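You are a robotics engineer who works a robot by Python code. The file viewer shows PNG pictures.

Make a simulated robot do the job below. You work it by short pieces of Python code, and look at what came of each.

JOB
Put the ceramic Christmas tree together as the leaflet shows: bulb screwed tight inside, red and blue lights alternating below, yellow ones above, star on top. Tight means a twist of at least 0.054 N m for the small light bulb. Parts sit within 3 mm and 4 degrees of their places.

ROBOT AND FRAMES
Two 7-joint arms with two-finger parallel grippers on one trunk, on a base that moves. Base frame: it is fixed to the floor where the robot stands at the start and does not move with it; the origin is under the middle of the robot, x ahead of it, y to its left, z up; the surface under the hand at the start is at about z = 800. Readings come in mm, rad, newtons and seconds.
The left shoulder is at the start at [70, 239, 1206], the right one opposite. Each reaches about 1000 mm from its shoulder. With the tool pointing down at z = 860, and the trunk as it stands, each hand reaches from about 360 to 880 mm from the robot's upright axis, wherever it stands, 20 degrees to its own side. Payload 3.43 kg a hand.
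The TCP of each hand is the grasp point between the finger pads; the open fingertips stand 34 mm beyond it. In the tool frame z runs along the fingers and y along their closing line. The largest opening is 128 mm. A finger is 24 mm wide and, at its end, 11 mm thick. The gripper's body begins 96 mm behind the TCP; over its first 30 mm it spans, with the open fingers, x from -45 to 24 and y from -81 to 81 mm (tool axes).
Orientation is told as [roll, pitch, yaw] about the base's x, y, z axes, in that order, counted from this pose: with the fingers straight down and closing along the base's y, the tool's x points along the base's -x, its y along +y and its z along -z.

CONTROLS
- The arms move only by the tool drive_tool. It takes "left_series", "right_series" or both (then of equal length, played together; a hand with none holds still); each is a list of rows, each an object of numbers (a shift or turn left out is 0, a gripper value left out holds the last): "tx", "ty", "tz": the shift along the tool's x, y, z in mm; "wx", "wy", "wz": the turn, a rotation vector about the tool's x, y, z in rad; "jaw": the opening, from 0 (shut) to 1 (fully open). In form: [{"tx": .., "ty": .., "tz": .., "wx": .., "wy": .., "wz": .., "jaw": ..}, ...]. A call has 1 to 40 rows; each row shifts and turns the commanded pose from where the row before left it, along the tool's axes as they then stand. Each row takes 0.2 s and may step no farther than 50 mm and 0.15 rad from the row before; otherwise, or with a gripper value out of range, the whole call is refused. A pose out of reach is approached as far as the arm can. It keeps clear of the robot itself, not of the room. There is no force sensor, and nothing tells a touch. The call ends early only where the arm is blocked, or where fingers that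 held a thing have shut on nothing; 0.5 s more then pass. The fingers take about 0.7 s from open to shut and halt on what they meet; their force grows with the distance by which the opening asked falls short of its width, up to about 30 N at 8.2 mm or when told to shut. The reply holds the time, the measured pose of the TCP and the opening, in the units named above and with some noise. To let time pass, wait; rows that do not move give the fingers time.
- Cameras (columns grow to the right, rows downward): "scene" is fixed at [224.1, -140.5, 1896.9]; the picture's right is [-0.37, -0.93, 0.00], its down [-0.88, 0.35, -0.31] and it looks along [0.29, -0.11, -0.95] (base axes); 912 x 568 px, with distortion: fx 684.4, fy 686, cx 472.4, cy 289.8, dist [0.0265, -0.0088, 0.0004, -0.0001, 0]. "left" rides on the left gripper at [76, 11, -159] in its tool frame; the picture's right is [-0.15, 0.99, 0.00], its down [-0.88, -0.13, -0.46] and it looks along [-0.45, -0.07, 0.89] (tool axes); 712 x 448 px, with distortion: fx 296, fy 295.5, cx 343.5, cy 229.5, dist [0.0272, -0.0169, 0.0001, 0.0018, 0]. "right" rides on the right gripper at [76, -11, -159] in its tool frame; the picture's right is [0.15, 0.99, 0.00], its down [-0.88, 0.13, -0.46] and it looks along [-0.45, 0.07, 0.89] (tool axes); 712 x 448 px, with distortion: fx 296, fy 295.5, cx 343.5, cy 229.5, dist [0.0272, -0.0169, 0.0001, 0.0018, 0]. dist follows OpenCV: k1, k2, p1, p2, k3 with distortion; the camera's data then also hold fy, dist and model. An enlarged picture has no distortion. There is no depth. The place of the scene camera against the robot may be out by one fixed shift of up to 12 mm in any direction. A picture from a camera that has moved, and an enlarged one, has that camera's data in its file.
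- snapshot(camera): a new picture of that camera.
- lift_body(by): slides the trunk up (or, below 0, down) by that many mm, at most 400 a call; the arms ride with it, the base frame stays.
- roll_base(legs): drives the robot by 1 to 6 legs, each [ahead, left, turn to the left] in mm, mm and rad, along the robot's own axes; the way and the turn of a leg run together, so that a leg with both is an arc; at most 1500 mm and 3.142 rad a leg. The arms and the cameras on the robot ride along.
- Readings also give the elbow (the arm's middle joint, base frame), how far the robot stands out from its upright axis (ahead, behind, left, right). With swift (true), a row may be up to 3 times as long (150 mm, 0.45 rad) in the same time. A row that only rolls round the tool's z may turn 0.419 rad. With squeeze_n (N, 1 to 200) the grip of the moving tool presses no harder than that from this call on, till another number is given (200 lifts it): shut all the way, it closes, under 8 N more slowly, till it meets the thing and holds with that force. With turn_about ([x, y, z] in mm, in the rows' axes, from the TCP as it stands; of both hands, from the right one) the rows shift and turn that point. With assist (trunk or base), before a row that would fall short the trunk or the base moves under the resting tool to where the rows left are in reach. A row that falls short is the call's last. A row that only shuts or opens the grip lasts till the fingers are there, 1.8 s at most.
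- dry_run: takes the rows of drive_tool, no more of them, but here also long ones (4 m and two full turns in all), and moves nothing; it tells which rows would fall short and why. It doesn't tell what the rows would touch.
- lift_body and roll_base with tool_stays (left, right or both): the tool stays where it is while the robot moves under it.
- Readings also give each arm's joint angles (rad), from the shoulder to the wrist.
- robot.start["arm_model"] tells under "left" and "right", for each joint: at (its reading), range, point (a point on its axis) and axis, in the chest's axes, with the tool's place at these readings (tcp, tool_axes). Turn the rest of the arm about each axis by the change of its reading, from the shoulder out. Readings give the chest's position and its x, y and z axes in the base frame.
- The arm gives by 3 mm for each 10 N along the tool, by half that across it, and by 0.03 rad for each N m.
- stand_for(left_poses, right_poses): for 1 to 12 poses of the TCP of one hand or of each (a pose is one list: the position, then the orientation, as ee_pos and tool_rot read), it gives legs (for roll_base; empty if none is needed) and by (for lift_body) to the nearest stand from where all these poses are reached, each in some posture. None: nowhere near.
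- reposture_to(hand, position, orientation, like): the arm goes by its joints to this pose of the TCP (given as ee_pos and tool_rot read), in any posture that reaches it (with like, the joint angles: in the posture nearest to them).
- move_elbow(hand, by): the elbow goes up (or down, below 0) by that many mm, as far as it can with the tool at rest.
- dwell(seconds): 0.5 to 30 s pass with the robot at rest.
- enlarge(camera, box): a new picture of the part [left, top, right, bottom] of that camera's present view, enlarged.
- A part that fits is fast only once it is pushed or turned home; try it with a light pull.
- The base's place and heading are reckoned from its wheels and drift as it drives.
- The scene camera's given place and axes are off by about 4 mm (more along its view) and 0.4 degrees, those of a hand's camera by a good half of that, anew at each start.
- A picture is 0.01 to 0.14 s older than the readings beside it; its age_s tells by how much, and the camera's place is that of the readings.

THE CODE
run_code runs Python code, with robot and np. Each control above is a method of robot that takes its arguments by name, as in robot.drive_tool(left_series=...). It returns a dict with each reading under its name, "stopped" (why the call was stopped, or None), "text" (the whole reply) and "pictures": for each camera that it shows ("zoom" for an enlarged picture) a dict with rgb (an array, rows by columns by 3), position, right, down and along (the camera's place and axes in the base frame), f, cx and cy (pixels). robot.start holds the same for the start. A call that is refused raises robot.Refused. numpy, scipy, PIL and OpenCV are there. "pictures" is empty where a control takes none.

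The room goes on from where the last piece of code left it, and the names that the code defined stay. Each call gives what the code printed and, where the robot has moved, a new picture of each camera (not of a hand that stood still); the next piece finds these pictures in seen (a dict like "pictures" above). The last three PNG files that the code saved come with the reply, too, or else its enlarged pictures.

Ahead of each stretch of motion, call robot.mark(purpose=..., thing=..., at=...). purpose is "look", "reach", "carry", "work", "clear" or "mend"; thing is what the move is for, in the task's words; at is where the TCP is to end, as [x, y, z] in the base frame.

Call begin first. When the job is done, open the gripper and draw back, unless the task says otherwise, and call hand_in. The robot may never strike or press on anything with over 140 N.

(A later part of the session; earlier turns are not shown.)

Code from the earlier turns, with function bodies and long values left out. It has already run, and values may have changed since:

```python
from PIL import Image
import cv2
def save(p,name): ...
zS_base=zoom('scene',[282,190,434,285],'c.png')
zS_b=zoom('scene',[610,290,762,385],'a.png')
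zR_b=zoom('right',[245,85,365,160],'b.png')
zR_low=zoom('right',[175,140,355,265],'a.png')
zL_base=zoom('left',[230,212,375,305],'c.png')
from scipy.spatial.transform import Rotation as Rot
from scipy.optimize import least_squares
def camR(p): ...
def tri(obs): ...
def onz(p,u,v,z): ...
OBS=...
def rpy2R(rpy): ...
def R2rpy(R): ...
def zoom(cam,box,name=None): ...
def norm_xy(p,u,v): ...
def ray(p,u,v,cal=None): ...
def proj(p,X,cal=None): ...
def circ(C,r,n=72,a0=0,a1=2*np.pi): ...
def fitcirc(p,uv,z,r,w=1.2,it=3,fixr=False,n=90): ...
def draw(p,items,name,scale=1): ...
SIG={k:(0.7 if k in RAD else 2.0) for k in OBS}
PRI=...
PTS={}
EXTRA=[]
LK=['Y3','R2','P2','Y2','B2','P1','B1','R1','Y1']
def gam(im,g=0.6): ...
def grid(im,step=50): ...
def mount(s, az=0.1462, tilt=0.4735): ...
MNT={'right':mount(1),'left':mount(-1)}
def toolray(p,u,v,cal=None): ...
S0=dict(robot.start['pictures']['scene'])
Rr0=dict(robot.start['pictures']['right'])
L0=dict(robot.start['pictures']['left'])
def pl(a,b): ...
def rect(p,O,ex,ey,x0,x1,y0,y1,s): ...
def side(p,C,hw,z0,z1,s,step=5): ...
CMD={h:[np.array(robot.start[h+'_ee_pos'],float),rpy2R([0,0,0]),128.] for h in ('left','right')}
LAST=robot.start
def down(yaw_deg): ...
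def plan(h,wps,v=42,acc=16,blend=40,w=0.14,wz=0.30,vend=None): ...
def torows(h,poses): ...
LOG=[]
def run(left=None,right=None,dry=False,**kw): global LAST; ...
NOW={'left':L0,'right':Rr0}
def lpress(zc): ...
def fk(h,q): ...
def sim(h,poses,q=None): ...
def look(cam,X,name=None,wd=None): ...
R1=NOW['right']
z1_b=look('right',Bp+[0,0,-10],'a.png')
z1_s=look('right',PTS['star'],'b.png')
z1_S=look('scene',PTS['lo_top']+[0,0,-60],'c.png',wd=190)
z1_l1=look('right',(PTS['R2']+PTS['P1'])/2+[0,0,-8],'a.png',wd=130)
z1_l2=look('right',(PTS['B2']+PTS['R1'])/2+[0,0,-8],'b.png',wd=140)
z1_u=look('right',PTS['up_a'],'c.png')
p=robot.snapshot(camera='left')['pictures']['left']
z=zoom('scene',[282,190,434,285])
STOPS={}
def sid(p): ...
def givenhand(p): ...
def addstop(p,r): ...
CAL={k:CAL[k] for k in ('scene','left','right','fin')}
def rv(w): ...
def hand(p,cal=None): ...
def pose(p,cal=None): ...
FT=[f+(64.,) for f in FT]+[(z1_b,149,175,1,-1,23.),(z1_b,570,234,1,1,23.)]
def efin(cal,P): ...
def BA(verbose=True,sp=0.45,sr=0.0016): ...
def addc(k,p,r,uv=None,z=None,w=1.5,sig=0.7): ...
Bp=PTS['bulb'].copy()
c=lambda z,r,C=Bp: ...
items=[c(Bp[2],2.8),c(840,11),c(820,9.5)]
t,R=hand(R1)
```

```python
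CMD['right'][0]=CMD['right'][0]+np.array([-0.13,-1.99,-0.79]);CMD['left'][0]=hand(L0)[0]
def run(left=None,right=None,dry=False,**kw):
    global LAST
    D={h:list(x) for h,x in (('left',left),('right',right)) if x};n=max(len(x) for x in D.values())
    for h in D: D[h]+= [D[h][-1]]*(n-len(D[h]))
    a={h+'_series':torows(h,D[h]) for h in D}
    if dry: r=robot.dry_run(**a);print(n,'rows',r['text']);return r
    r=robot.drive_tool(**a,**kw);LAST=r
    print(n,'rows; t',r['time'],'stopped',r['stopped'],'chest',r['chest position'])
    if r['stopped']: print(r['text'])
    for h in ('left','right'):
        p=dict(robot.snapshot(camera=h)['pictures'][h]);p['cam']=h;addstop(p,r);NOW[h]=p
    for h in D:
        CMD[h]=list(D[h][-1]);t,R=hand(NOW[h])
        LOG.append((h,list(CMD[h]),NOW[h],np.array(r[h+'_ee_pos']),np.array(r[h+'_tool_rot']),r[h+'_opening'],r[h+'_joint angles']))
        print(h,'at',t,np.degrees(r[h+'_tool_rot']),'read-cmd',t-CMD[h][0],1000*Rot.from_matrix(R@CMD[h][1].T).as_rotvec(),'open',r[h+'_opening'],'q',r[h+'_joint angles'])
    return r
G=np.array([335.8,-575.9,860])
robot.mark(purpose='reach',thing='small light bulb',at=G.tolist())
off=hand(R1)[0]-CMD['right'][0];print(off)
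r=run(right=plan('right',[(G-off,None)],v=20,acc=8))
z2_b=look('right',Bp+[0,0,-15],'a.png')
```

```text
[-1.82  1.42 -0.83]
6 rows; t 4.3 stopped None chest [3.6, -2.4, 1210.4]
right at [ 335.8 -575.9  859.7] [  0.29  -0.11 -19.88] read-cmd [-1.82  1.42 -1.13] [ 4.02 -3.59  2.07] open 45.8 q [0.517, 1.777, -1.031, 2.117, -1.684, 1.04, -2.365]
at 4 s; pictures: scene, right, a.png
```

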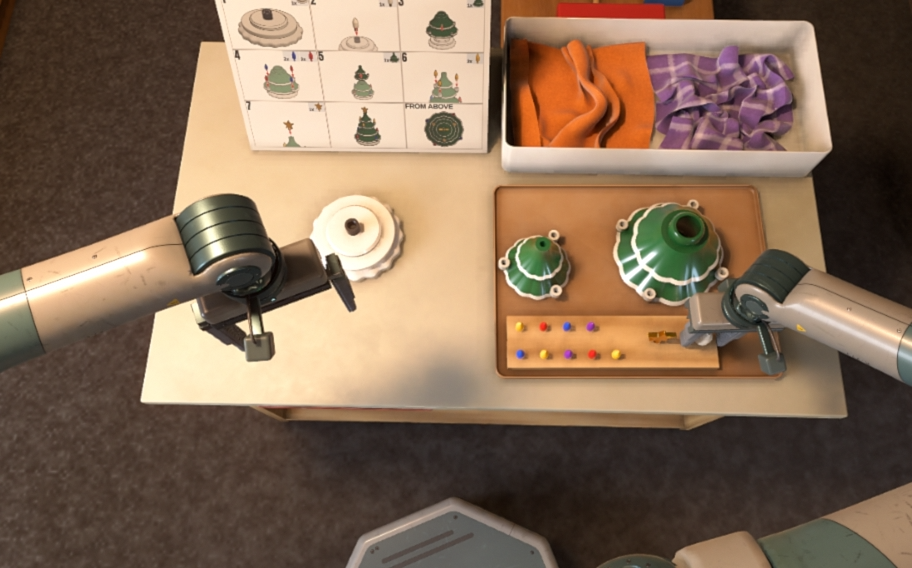

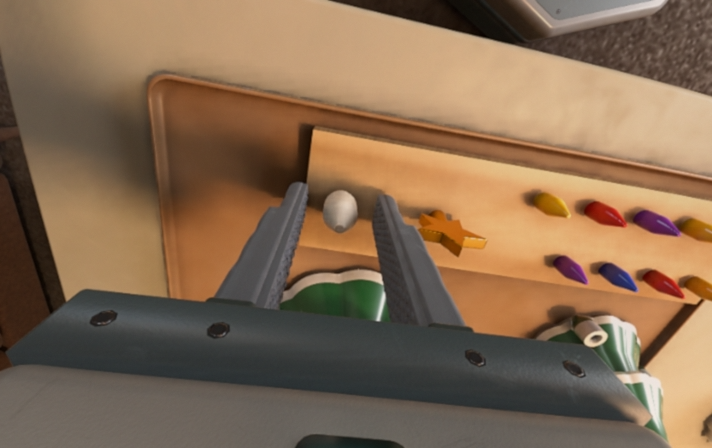

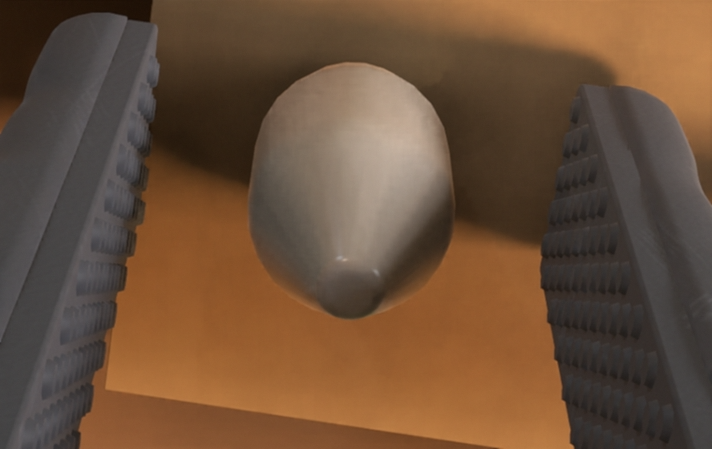

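```python
R2_=NOW['right']
z2_l=look('right',(PTS['R2']+PTS['P1'])/2+[0,-3,-6],'a.png',wd=150)
z2_s=look('right',PTS['star']+[0,0,-12],'b.png')
z2_u=look('right',PTS['up_a'])
addc('up_a',z2_u,9.05)
print(proj(z2_u,PTS['up_a']))
for k in LK: print(k,proj(z2_l,PTS[k]))
print(proj(z2_b,PTS['bulb']),proj(z2_b,PTS['blk2']),proj(z2_s,PTS['star']))
c=lambda z,r,C=G:circ([C[0],C[1],z],r,48)
draw(z2_b,[c(861.5,2.8),c(842,10.8),c(834,11),c(821,9.5)],'c.png',1.3)
```

```text
circle up_a right [347.93 221.77] r 9.07 0.04 0.97
[351.41 222.69]
Y3 [239.01  56.57]
R2 [506.13 101.27]
P2 [763.48 144.91]
Y2 [1013.01  187.1 ]
B2 [1254.79  227.84]
P1 [322.03 373.69]
B1 [557.68 409.25]
R1 [786.98 443.44]
Y1 [1009.04  477.2 ]
[355.44 290.34] [109.42 389.32] [401.18 287.82]
at 4 s; pictures: a.png, b.png, c.png
```

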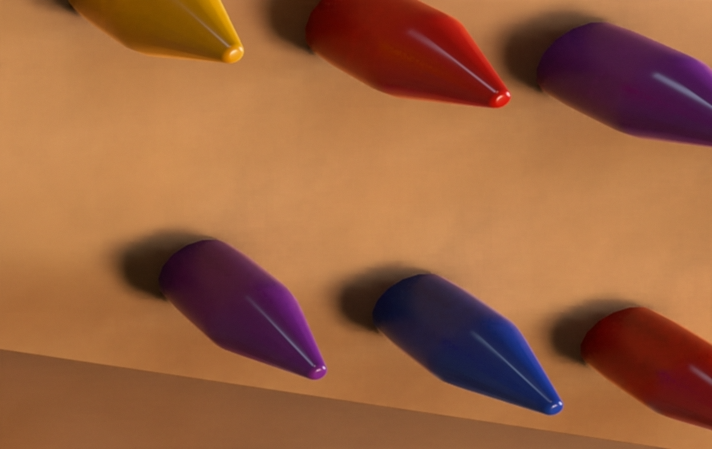

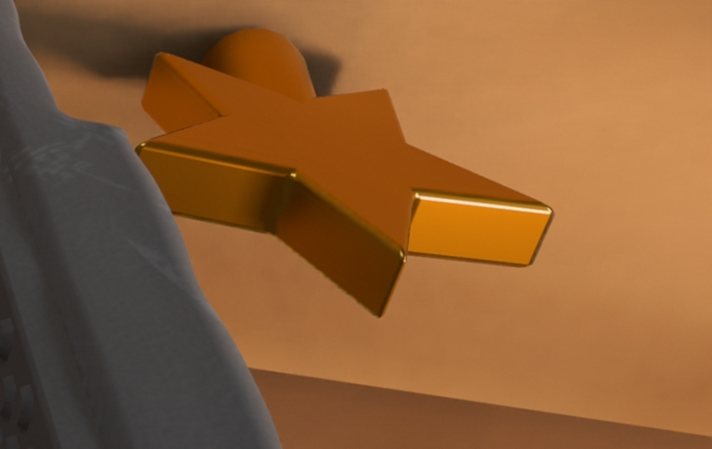

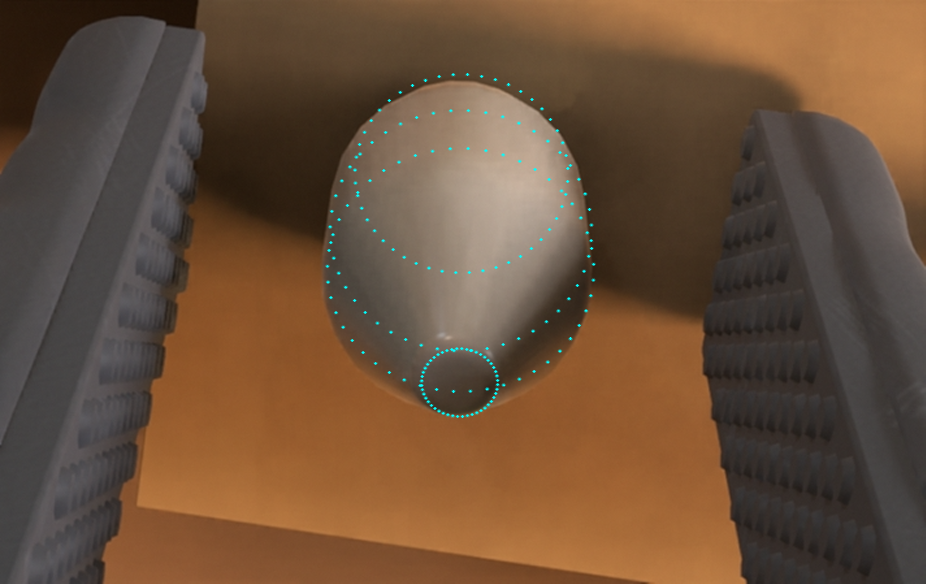

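```python
for k,o in {'Y3':(z2_l,233,54),'R2':(z2_l,501,99),'P1':(z2_l,318,372),'B1':(z2_l,554,407),'bulb':(z2_b,351,290),'blk2':(z2_b,106,389),'star':(z2_s,394,288)}.items(): OBS[k].append(o)
BA(['bulb','star','sock','step','blk2','up_a'])
def grip(h,mm,**kw): return run(**{h:[(CMD[h][0],CMD[h][1],float(mm))]},**kw)
r=grip('right',0,squeeze_n=10)
z3_b=look('right',Bp+[0,0,-15],'a.png')
S=PTS['sock'].copy();ZR=PTS['step'][2]-9.1
psi=np.radians(-57);RL=rpy2R([0,np.radians(-55),psi]);fw=np.array([np.cos(psi),np.sin(psi),0])
print(lpress(ZR))
robot.mark(purpose='reach',thing='tree base (to steady it)',at=lpress(ZR).tolist())
r=run(left=plan('left',[(lpress(ZR+60)-25*fw,RL,96),(lpress(ZR+16)-4*fw,None)],blend=70,vend=8))
z4_L=look('left',S+[0,0,-10],'b.png',wd=200)
```

```text
scene [-4.4   2.22  5.45] [ 0.12  0.05 -0.08] sd [2.58 2.98 1.35]
left [ 0.29 -1.08 -1.26] [0.08 0.02 0.05] sd [0.52 0.58 0.88]
right [ 1.74 -2.87  5.68] [ 0.09 -0.05  0.08] sd [0.42 0.47 0.9 ]
fin [-0.09  0.04 -0.11] [-0. -0. -0.] sd [0.09 0.23 0.4 ]
 stop right 0.0 -read [ 0.19 -0.03 -0.04] [-0.01 -0.42  0.55] -given [-0.14 -2.02 -0.79] [-1.12  1.57  0.73]
 stop left 0.0 -read [-0.1   0.05  0.06] [ 0.22  0.13 -0.52] -given [ 0.04  0.34 -1.4 ] [-1.24 -0.45  0.57]
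 stop right 2.8 -read [-0.12 -0.27 -0.09] [-0.28  0.05 -0.27] -given [ 1.71 -0.6  -1.24] [ 0.64 -0.7   2.56]
 stop right 4.3 -read [0.03 0.24 0.08] [ 0.09  0.38 -0.41] -given [ 2.7  -0.9  -0.05] [ 1.61 -0.94  1.7 ]
up_a [ 494.95 -391.67  831.87] sd [0.66 0.41 1.15] [0.5, 0.1, 0.3, 0.1, 0.1]
sock [ 714.34 -119.83  858.53] sd [1.51 0.74 1.99] [0.1, 0.1]
bulb [ 336.12 -575.94  860.1 ] sd [0.64 0.4  1.49] [1.4, 1.6, 0.0, 0.3]
star [ 361.8  -510.83  867.05] sd [0.59 0.35 1.18] [1.3, 1.5, 1.0, 0.9]
blk2 [ 364.39 -613.83  818.19] sd [0.64 0.52 1.29] [1.3, 1.1, 0.8, 0.1]
step [ 714.32 -119.86  840.86] sd [1.51 0.74 2.05] [0.0, 0.2]
cost 25.1 121
1 rows; t 6.6 stopped None chest [3.5, -2.4, 1210.4]
right at [ 335.8 -575.5  859.5] [  0.23  -0.11 -19.88] read-cmd [-1.82  1.82 -1.33] [ 3.08 -3.24  2.07] open 21.0 q [0.515, 1.775, -1.031, 2.117, -1.686, 1.042, -2.361]
[690.93 -83.8  861.1 ]
16 rows; t 11.0 stopped None chest [3.7, -2.0, 1210.7]
left at [688.9 -79.5 876.9] [  0.29 -55.18 -57.24] read-cmd [ 0.14  0.94 -0.2 ] [-1.02 -4.07 -0.06] open 94.9 q [1.339, 0.424, -1.772, 1.667, -2.447, 0.436, -2.386]
at 11 s; pictures: scene, right, left, a.png, b.png
```

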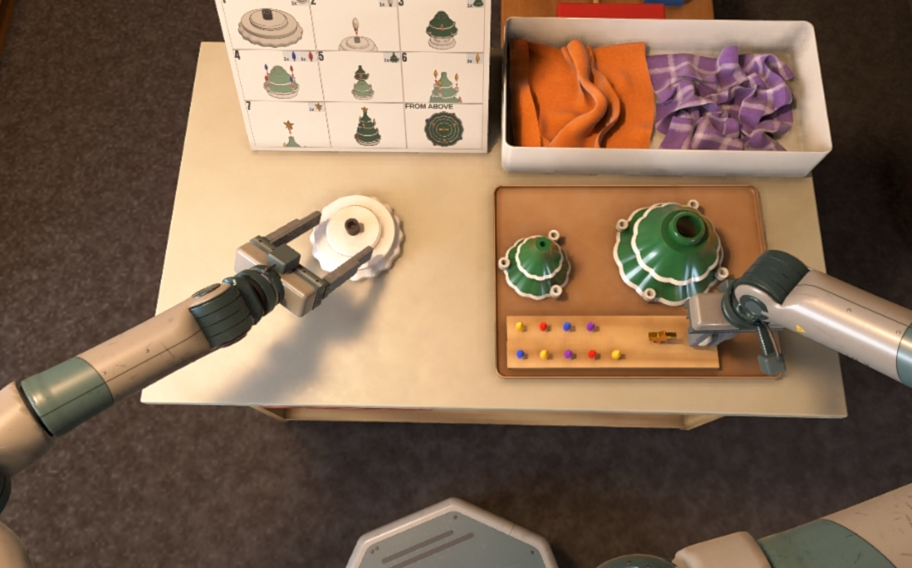

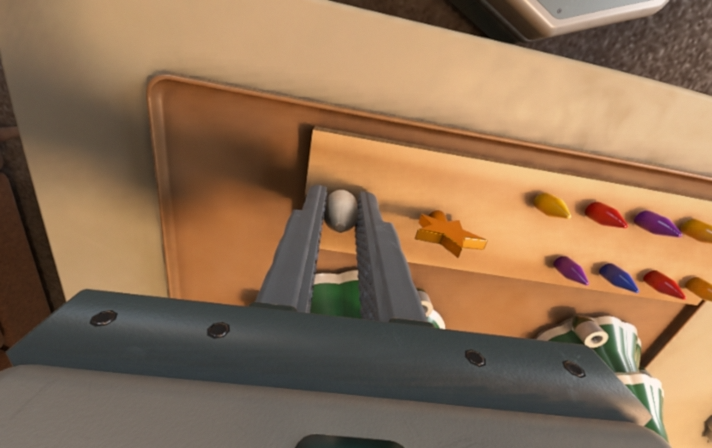

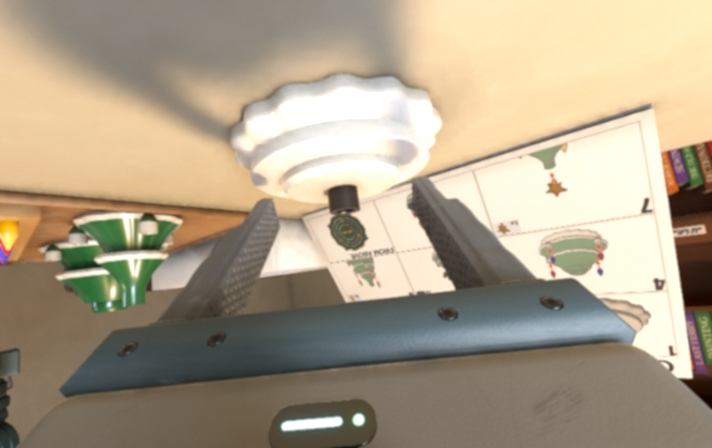

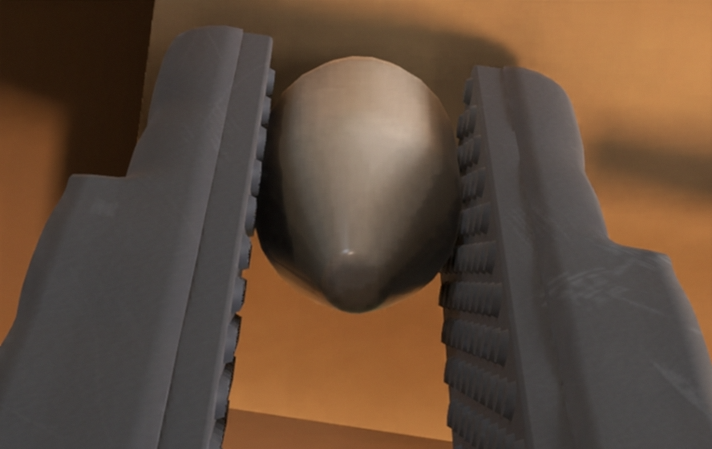

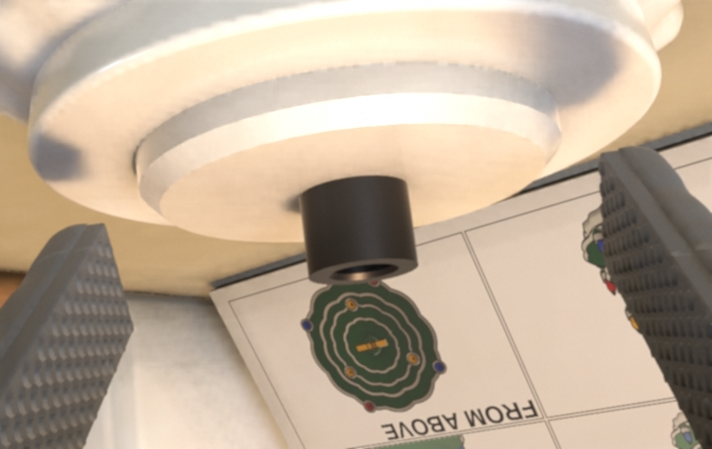

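```python
L4=NOW['left']
z4_s=look('left',S+[0,0,-5]);z4_t=look('left',PTS['up_top']+[0,0,-55],wd=170)
c=lambda z,r,C=S:circ([C[0],C[1],z],r,60)
draw(z4_s,[c(S[2],11.9),S,c(PTS['step'][2],11.9),c(PTS['step'][2],42),c(ZR,45),c(ZR,66)],'a.png',1.3)
draw(z4_t,[circ(PTS[k],r,30) for k,r in (('up_top',12),('up_a',9),('up_b',9),('up_c',9),('lo_top',18.6))],'b.png',1.3)
z4_f=zoom('left',[480,90,712,400]);Image.fromarray(z4_f['rgb'][::-1,::-1].astype(np.uint8)).save('c.png')
print(proj(z4_s,S))
```

```text
[360.39 260.43]
at 11 s; pictures: a.png, b.png, c.png
```

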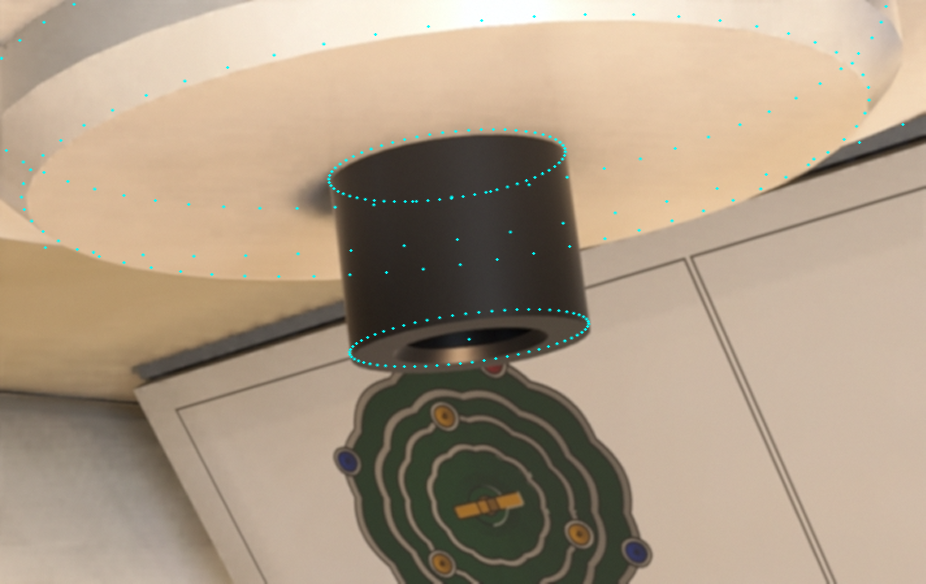

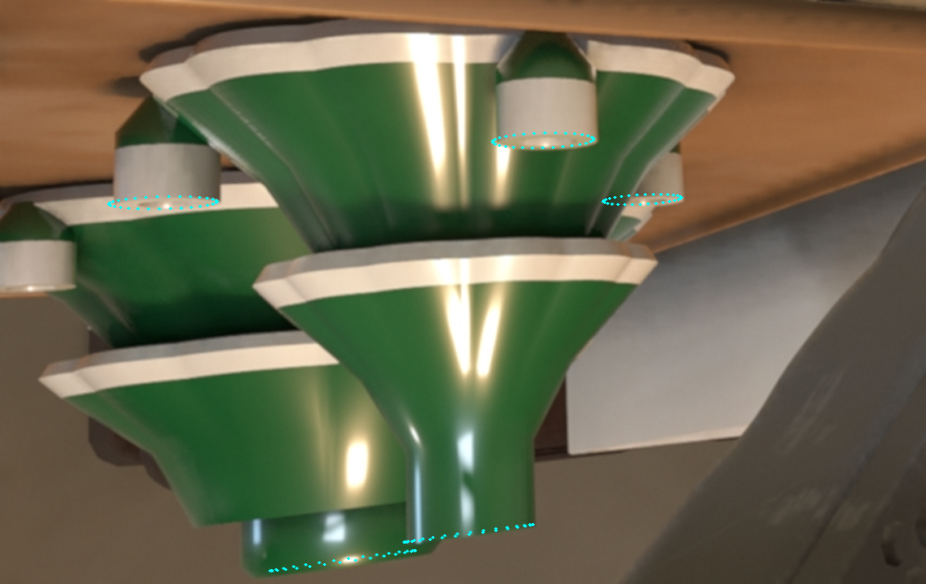

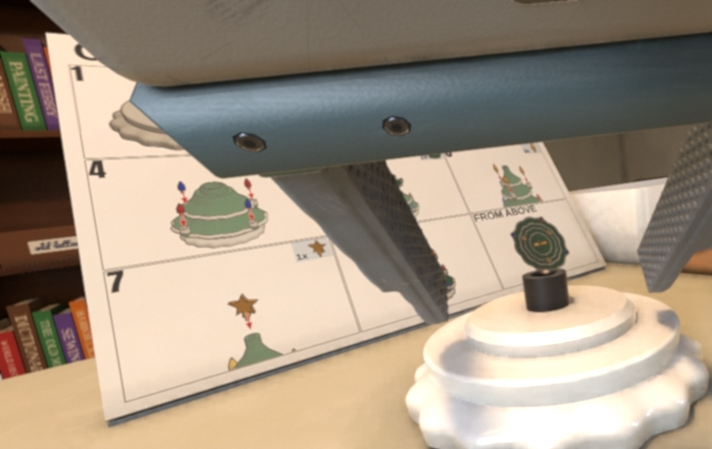

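```python
u13=lambda u,v:((u+.5)/1.3-.5,(v+.5)/1.3-.5)
OBS['sock'].append((z4_s,*u13(470,343.5)))
addc('step',z4_s,42,proj(z4_s,PTS['step'])+[1,4],w=2)
OBS['up_a'].append((z4_t,*u13(166,204)));OBS['up_b'].append((z4_t,*u13(547,141.5)));OBS['up_top'].append((z4_t,*u13(472,533.5)))
BA(['sock','step','up_a','up_b','up_top','lo_top','blk2'])
S=PTS['sock'].copy();ZR=PTS['step'][2]-9
c=lambda z,r,C=S:circ([C[0],C[1],z],r,80)
t,R=hand(L4)
draw(z4_L,[c(ZR,45),c(ZR,66),[t+R@np.array([11.7,s*48,33.6]) for s in (1,-1)]],'a.png',1.3)
Image.fromarray(np.hstack([side(z4_t,PTS['up_top'],62,790,930,4),side(z4_t,PTS['lo_top'],75,790,930,4)])).save('b.png')
```

```text
circle step left [345.27 131.79] r 42.16 0.09 0.72
scene [-4.27  2.5   5.1 ] [ 0.14  0.05 -0.06] sd [2.48 2.82 1.16]
left [ 0.33 -1.11 -1.56] [0.06 0.   0.06] sd [0.4  0.51 0.72]
right [ 1.77 -2.87  5.4 ] [ 0.07 -0.06  0.09] sd [0.39 0.46 0.7 ]
fin [-0.08  0.1  -0.18] [-0. -0. -0.] sd [0.09 0.19 0.4 ]
 stop right 0.0 -read [ 0.18 -0.03 -0.03] [-0.02 -0.46  0.41] -given [-0.15 -2.03 -0.78] [-1.12  1.52  0.59]
 stop left 0.0 -read [-0.03  0.04  0.07] [ 0.23 -0.07 -0.52] -given [ 0.12  0.34 -1.39] [-1.23 -0.66  0.57]
 stop right 2.8 -read [-0.1  -0.28 -0.08] [-0.26  0.03 -0.31] -given [ 1.74 -0.61 -1.23] [ 0.66 -0.72  2.52]
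 stop right 4.3 -read [0.07 0.22 0.1 ] [ 0.11  0.36 -0.44] -given [ 2.73 -0.92 -0.03] [ 1.64 -0.96  1.67]
 stop left 11.0 -read [-0.12  0.03 -0.04] [ 0.18 -0.01 -0.15] -given [ 1.38 -0.59 -1.15] [-1.86 -0.51 -1.13]
up_top [ 550.26 -383.6   913.  ] sd [0.38 0.42 0.65] [0.2, 0.1, 0.1, 0.1]
up_a [ 494.95 -391.72  832.2 ] sd [0.4  0.38 0.65] [0.4, 0.1, 0.4, 0.1, 0.1, 0.3]
up_b [ 571.01 -331.63  832.2 ] sd [0.41 0.45 0.63] [0.4, 0.1, 0.4, 0.5]
sock [ 714.4  -119.94  858.98] sd [0.58 0.6  0.49] [0.2, 0.3, 0.3]
lo_top [ 491.46 -600.58  920.17] sd [0.71 0.61 1.35] [0.0, 0.0]
blk2 [ 364.35 -613.85  818.47] sd [0.56 0.47 0.96] [1.4, 1.1, 0.8, 0.2]
step [ 714.44 -119.95  841.29] sd [0.58 0.6  0.5 ] [0.1, 0.3, 0.2]
cost 27.0 131
at 11 s; pictures: a.png, b.png
```

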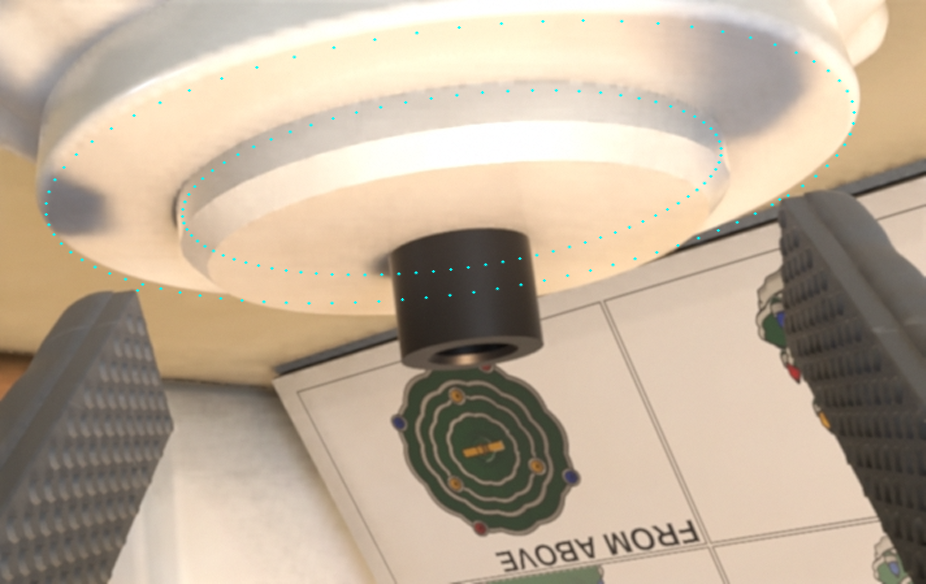

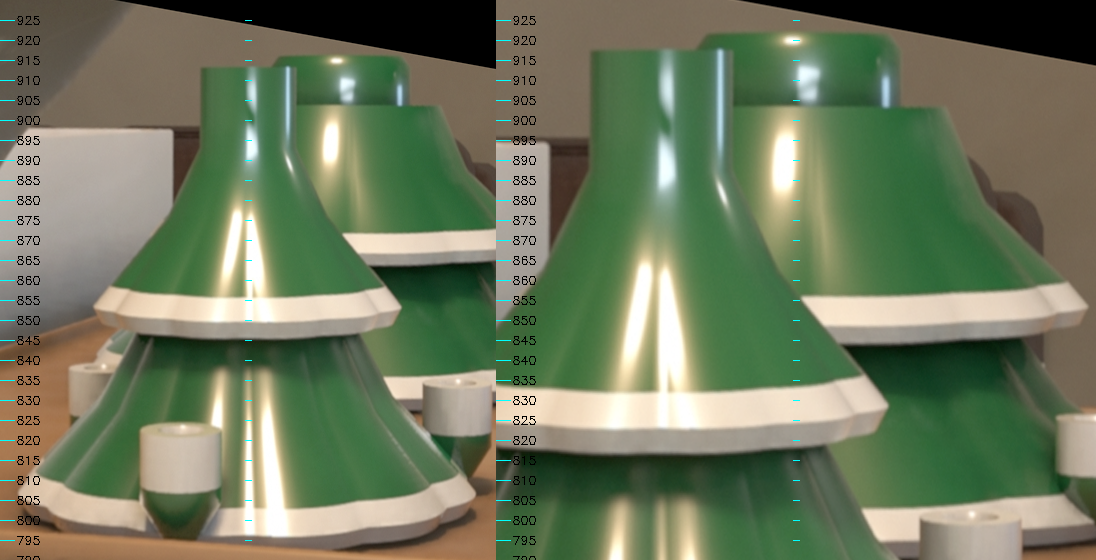

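```python
ZR=831.4
def offs(h): return hand(NOW[h])[0]-CMD[h][0]
tg=lpress(ZR-3.5)+1.5*fw
robot.mark(purpose='work',thing='tree base (steady it)',at=tg.tolist())
r=run(left=plan('left',[(tg-offs('left'),None)],v=8,acc=4,vend=2))
p0=CMD['right'][0]
path=plan('right',[(p0+[0,0,140],down(-20)),([S[0],S[1],1005],down(22)),([S[0],S[1],928],None)],blend=[105,50],acc=10,vend=8)
for q in path: print(q[0])
print(sim('right',path))
run(right=path,dry=True)
```

```text
6 rows; t 12.5 stopped None chest [2.4, -2.0, 1210.0]
left at [691.3 -84.8 860.6] [  0.   -55.46 -57.01] read-cmd [-0.49  1.34  3.13] [-6.77 -4.39 -0.16] open 94.9 q [1.307, 0.403, -1.768, 1.621, -2.464, 0.41, -2.393]
[ 337.62 -577.32  866.2 ]
[ 337.62 -577.32  881.14]
[ 337.77 -577.13  905.67]
[ 341.27 -572.88  939.26]
[ 354.07 -557.35  974.39]
[ 376.3  -530.37  995.27]
[ 402.06 -499.09 1001.51]
[ 428.21 -467.34 1001.83]
[ 454.37 -435.6  1002.12]
[ 480.52 -403.85 1002.41]
[ 506.67 -372.1  1002.7 ]
[ 532.83 -340.35 1002.99]
[ 558.98 -308.6  1003.28]
[ 585.14 -276.85 1003.57]
[ 611.29 -245.11 1003.86]
[ 637.44 -213.36 1004.15]
[ 663.6  -181.61 1004.44]
[ 689.51 -150.15 1004.06]
[ 708.29 -127.36  989.16]
[ 714.12 -120.27  963.84]
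[ 714.4  -119.94  944.23]
[ 714.4  -119.94  932.28]
[ 714.4  -119.94  928.  ]
(array([ 1.22,  0.3 , -1.02,  1.28, -2.04,  1.87, -2.7 ]), array([ 470.77, -338.75, 1079.55]), array([ 714.38, -119.92, 1164.01]))
23 rows every row is in reach
at 12 s; pictures: scene, left
```

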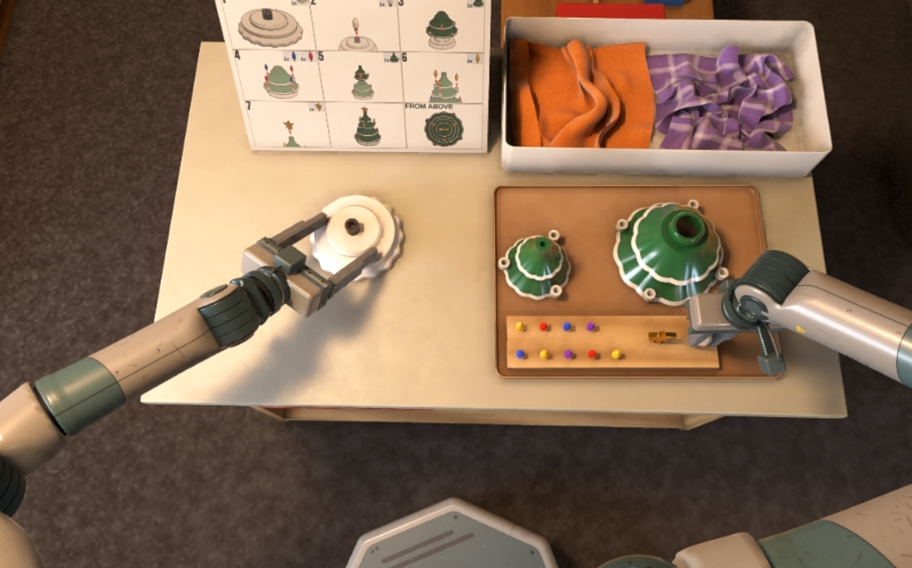

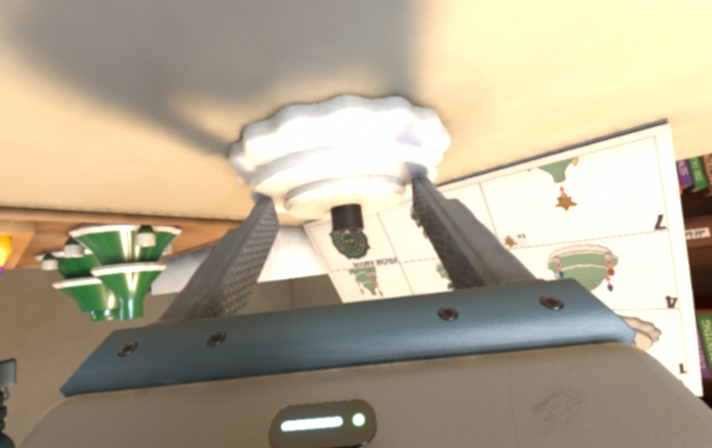

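```python
robot.mark(purpose='carry',thing='small light bulb',at=[float(S[0]),float(S[1]),912.])
r=run(right=path);print(r['right_elbow'],r.get("right joints allow a turn about the tool's z of"))
def flip(p,name,scale=1):
    im=p['rgb'][::-1,::-1].astype(np.uint8)
    Image.fromarray(cv2.resize(im,None,fx=scale,fy=scale,interpolation=cv2.INTER_CUBIC)).save(name)
z5_L=look('left',S+[0,0,12]);z5_R=look('right',S+[0,0,22],'b.png')
Image.fromarray(side(z5_L,S,35,838,900,12)).save('a.png')
z5_S=look('scene',S,'c.png')
```

```text
23 rows; t 18.1 stopped None chest [5.2, 0.6, 1210.7]
right at [ 712.8 -118.9  926.3] [ 0.06 -0.06 22.23] read-cmd [-1.6   1.04 -1.7 ] [ 1.3  -0.55  4.03] open 21.0 q [1.412, 0.37, -1.403, 1.3, -1.747, 1.632, -2.616]
[475.2, -365.1, 1146.2] [5.76, -0.349]
at 18 s; pictures: scene, right, b.png, a.png, c.png
```

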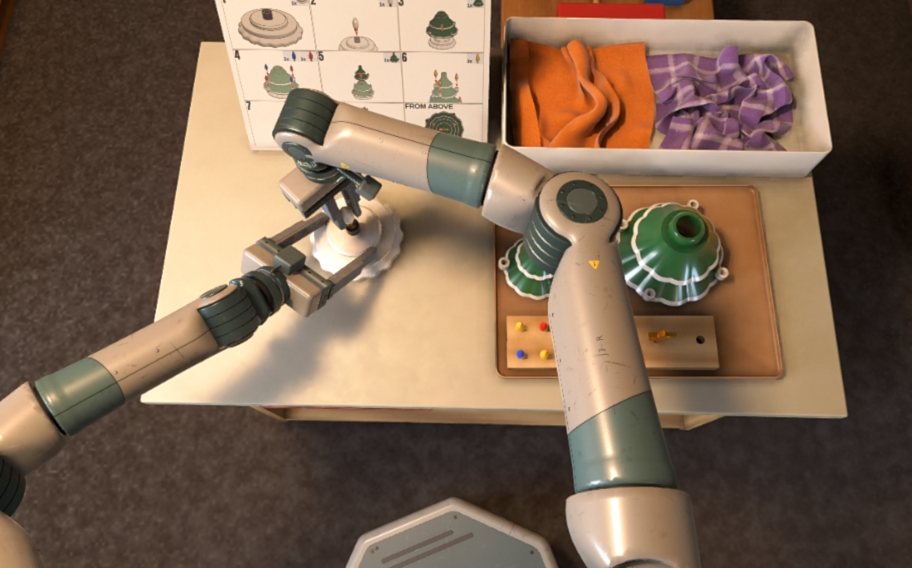

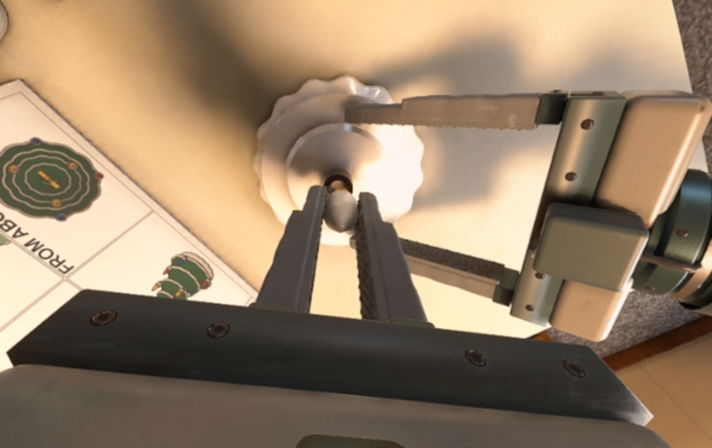

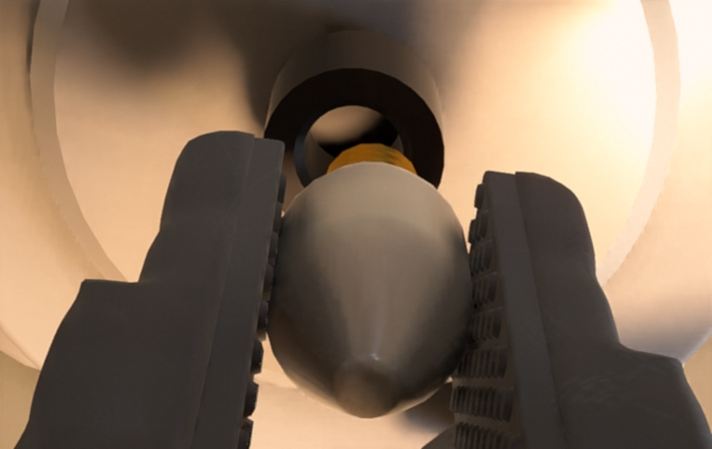

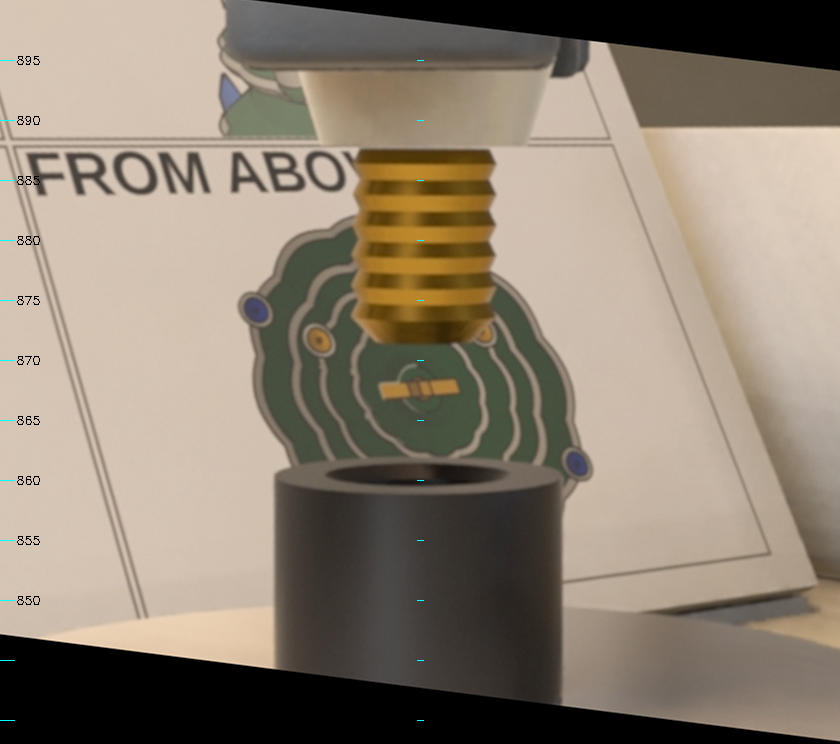

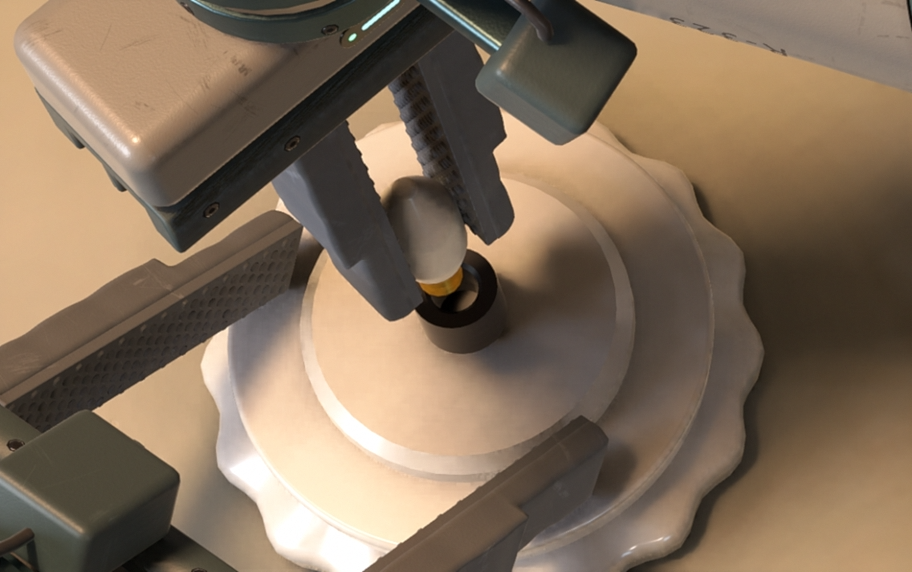

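```python
print('scene now',fitcirc(z5_S,proj(z5_S,PTS['step']),PTS['step'][2],42),proj(z5_S,PTS['step']))
addc('sock',z5_R,12,w=2);addc('step',z5_R,42.1,w=2);print(proj(z5_R,S))
z5_R2=look('right',PTS['step'],wd=200);addc('step',z5_R2,42.1,w=2);print(proj(z5_R2,PTS['step']))
def sidept(p,C,hw,z1,s,px,py):
    o,_=pose(p);d=np.array([C[0]-o[0],C[1]-o[1],0]);d/=np.linalg.norm(d);ex=np.cross(d,[0,0,1.])
    return proj(p,np.array([C[0],C[1],z1-py/s])+ex*(px/s-hw))
uvs=sidept(z5_L,S,35,900,12,418.5,475.5);uvt=sidept(z5_L,S,35,900,12,424,315)
OBS['sock'].append((z5_L,*uvs))
# the loaded left hand tilts a little more than it reads: let its stop go free
k=sid(z5_L);o,d=ray(z5_L,*uvs);d2=(S-o)/np.linalg.norm(S-o);wv=np.cross(d,d2);print('left tilt mrad',1000*wv)
OBS['sock'].pop()
t,R=hand(z5_R);cc=lambda dz,r:t+ (np.array([0,0,dz])+circ([0,0,0],r,40))@R.T
draw(z5_R,[circ(S,12,40),circ(S,7.7,40),cc(54,6),cc(40,8.6),cc(-1.8,2.8)],'a.png',1.3)
draw(z5_S,[circ(S,12,40),cc(54,6),cc(40,8.6)],'b.png',1.0)
```

```text
scene now (array([463.68, 313.19]), np.float64(41.97530820110369), 0.08366162304436386, 0.8222222222222222) [463.67 313.28]
circle sock right [352.72 155.92] r 11.8 0.05 0.7
circle step right [354.8 113.9] r 41.82 0.11 0.52
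[359.03 160.54]
circle step right [353.8  220.84] r 41.84 0.05 0.76
[357.29 223.09]
left tilt mrad [ 5.42  3.19 -0.56]
at 18 s; pictures: a.png, b.png
```

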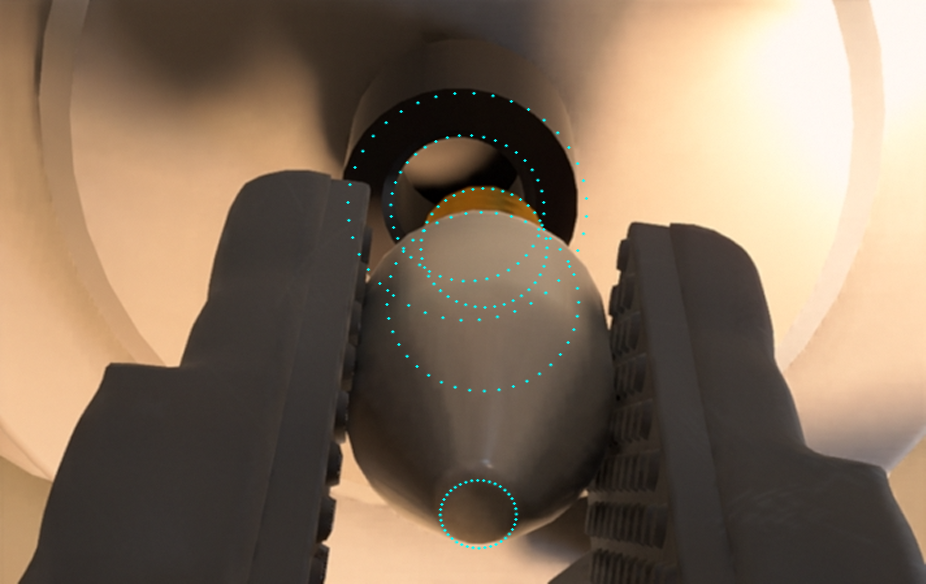

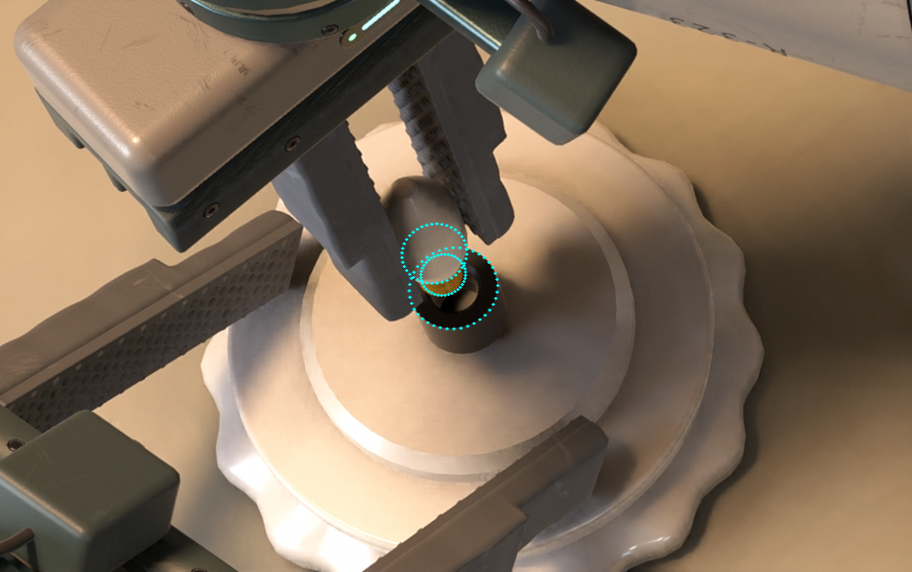

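```python
BA(['sock','step'])
S=PTS['sock'].copy();t,R=hand(z5_R);off=offs('right');print(t,off)
Z_IN=t[2]-11.1   # TCP height at which the thread's end is level with the socket's rim
r=run(right=plan('right',[(np.array([S[0],S[1],Z_IN+3])-off,None),(np.array([S[0],S[1],Z_IN-5.5])-off,None)],v=5,acc=3,vend=1.5,blend=3))
print(Z_IN)
z6_L=look('left',S+[0,0,12]);Image.fromarray(side(z6_L,S,35,838,900,12)).save('a.png')
```

```text
scene [-4.13  2.46  5.73] [ 0.15  0.06 -0.03] sd [2.47 2.82 1.07]
left [ 0.38 -1.26 -1.31] [ 0.02 -0.01  0.07] sd [0.4  0.47 0.7 ]
right [ 1.81 -2.89  5.58] [ 0.07 -0.07  0.11] sd [0.38 0.45 0.68]
fin [-0.1   0.03 -0.2 ] [ 0.  0. -0.] sd [0.09 0.18 0.4 ]
 stop right 0.0 -read [ 0.15 -0.08 -0.07] [-0.16 -0.35  0.21] -given [-0.18 -2.08 -0.82] [-1.27  1.64  0.39]
 stop left 0.0 -read [-0.04 -0.18  0.02] [-0.02 -0.05 -0.85] -given [ 0.11  0.12 -1.45] [-1.48 -0.64  0.24]
 stop right 2.8 -read [-0.13 -0.29 -0.07] [-0.21  0.01 -0.38] -given [ 1.7  -0.62 -1.23] [ 0.71 -0.74  2.45]
 stop right 4.3 -read [0.05 0.21 0.14] [ 0.18  0.31 -0.51] -given [ 2.72 -0.92  0.01] [ 1.71 -1.02  1.6 ]
 stop left 11.0 -read [-0.2  -0.04 -0.11] [-0.    0.09 -0.03] -given [ 1.31 -0.66 -1.22] [-2.04 -0.41 -1.01]
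 stop right 18.1 -read [0.15 0.39 0.11] [ 0.27 -0.1   0.01] -given [ 2.1  -1.11 -0.55] [ 1.13 -1.52  0.09]
sock [ 714.55 -120.47  858.81] sd [0.39 0.38 0.48] [0.2, 0.4, 0.2, 0.2]
step [ 714.6  -120.45  841.12] sd [0.39 0.38 0.48] [0.1, 0.2, 0.2, 0.1, 0.2]
cost 29.1 137
[ 712.95 -118.51  926.41] [-1.45  1.43 -1.59]
6 rows; t 19.4 stopped None chest [5.3, 0.6, 1210.7]
right at [ 713.6 -120.6  911.5] [ 0.06 -0.06 22.17] read-cmd [-2.4  1.3  0.1] [ 1.3  -0.55  3.03] open 21.0 q [1.393, 0.37, -1.412, 1.292, -1.759, 1.611, -2.625]
915.3106724387859
at 19 s; pictures: scene, right, a.png
```

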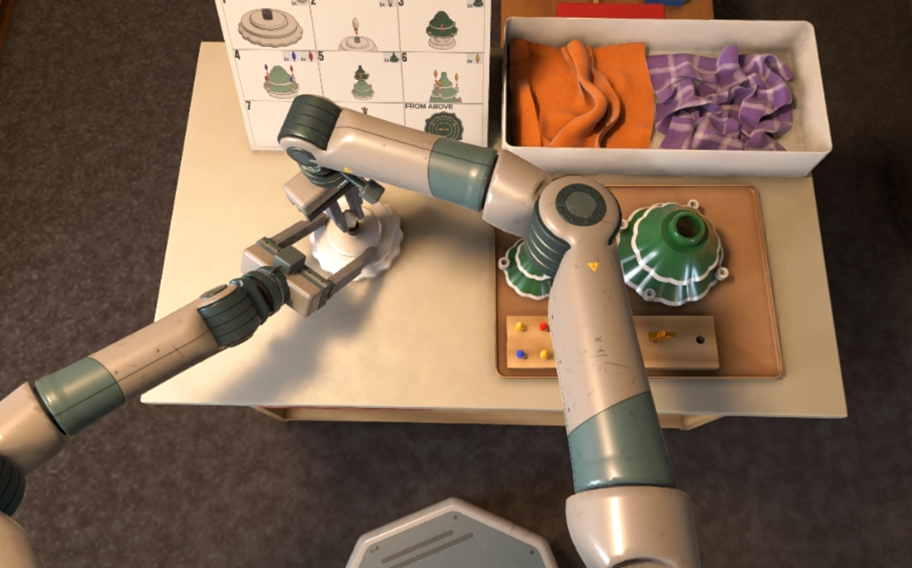

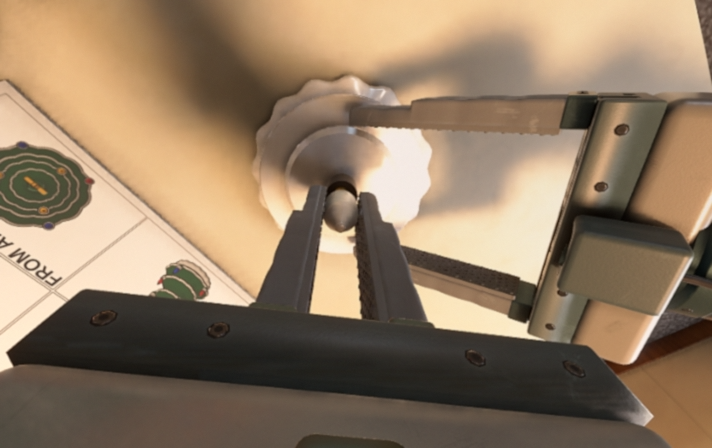

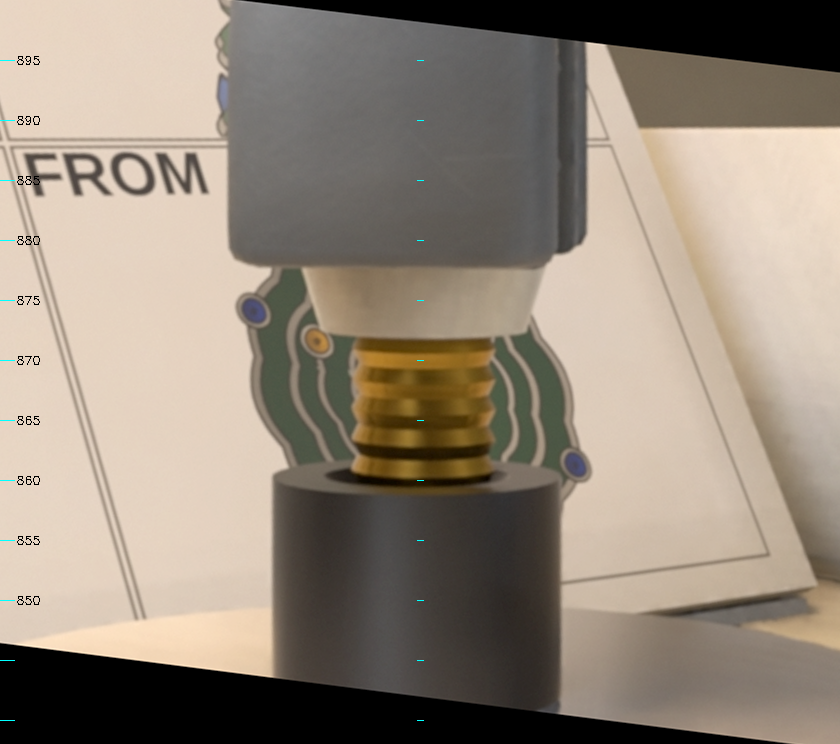

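```python
def twist(ang,dxyz=(0,0,0),step=0.40,jaw=None,start=None):
    p,R,j=start or CMD['right'];n=int(np.ceil(abs(ang)/step+1));wts=np.r_[0.5,np.ones(n-2),0.5] if n>2 else np.ones(n);s=np.cumsum(wts)/wts.sum()
    return [(p+np.array(dxyz)*a,R@rv([0,0,ang*a]),j if jaw is None else jaw) for a in s]
robot.mark(purpose='work',thing='small light bulb (screw it in)',at=[float(S[0]),float(S[1]),902.])
path=twist(5.65,(0.6,0,-2.3));run(right=path,dry=True)
try:
    r=run(right=path);print(r.get("right joints allow a turn about the tool's z of"))
except robot.Refused as e: print('refused',e)
z7_L=look('left',S+[0,0,12]);Image.fromarray(side(z7_L,S,35,838,900,12)).save('a.png')
z7_R=zoom('right',[282,165,401,240],'b.png')
```

```text
16 rows every row is in reach
16 rows; t 23.2 stopped None chest [5.0, 1.6, 1208.6]
right at [ 714.1 -119.1  906.4] [ 0.17 -0.11 58.33] read-cmd [-2.5  2.8 -2.7] [3.28 1.5  0.85] open 21.0 q [1.192, 0.302, -1.035, 1.286, -2.051, 1.836, 2.943]
[0.175, -5.934]
at 23 s; pictures: scene, right, a.png, b.png
```

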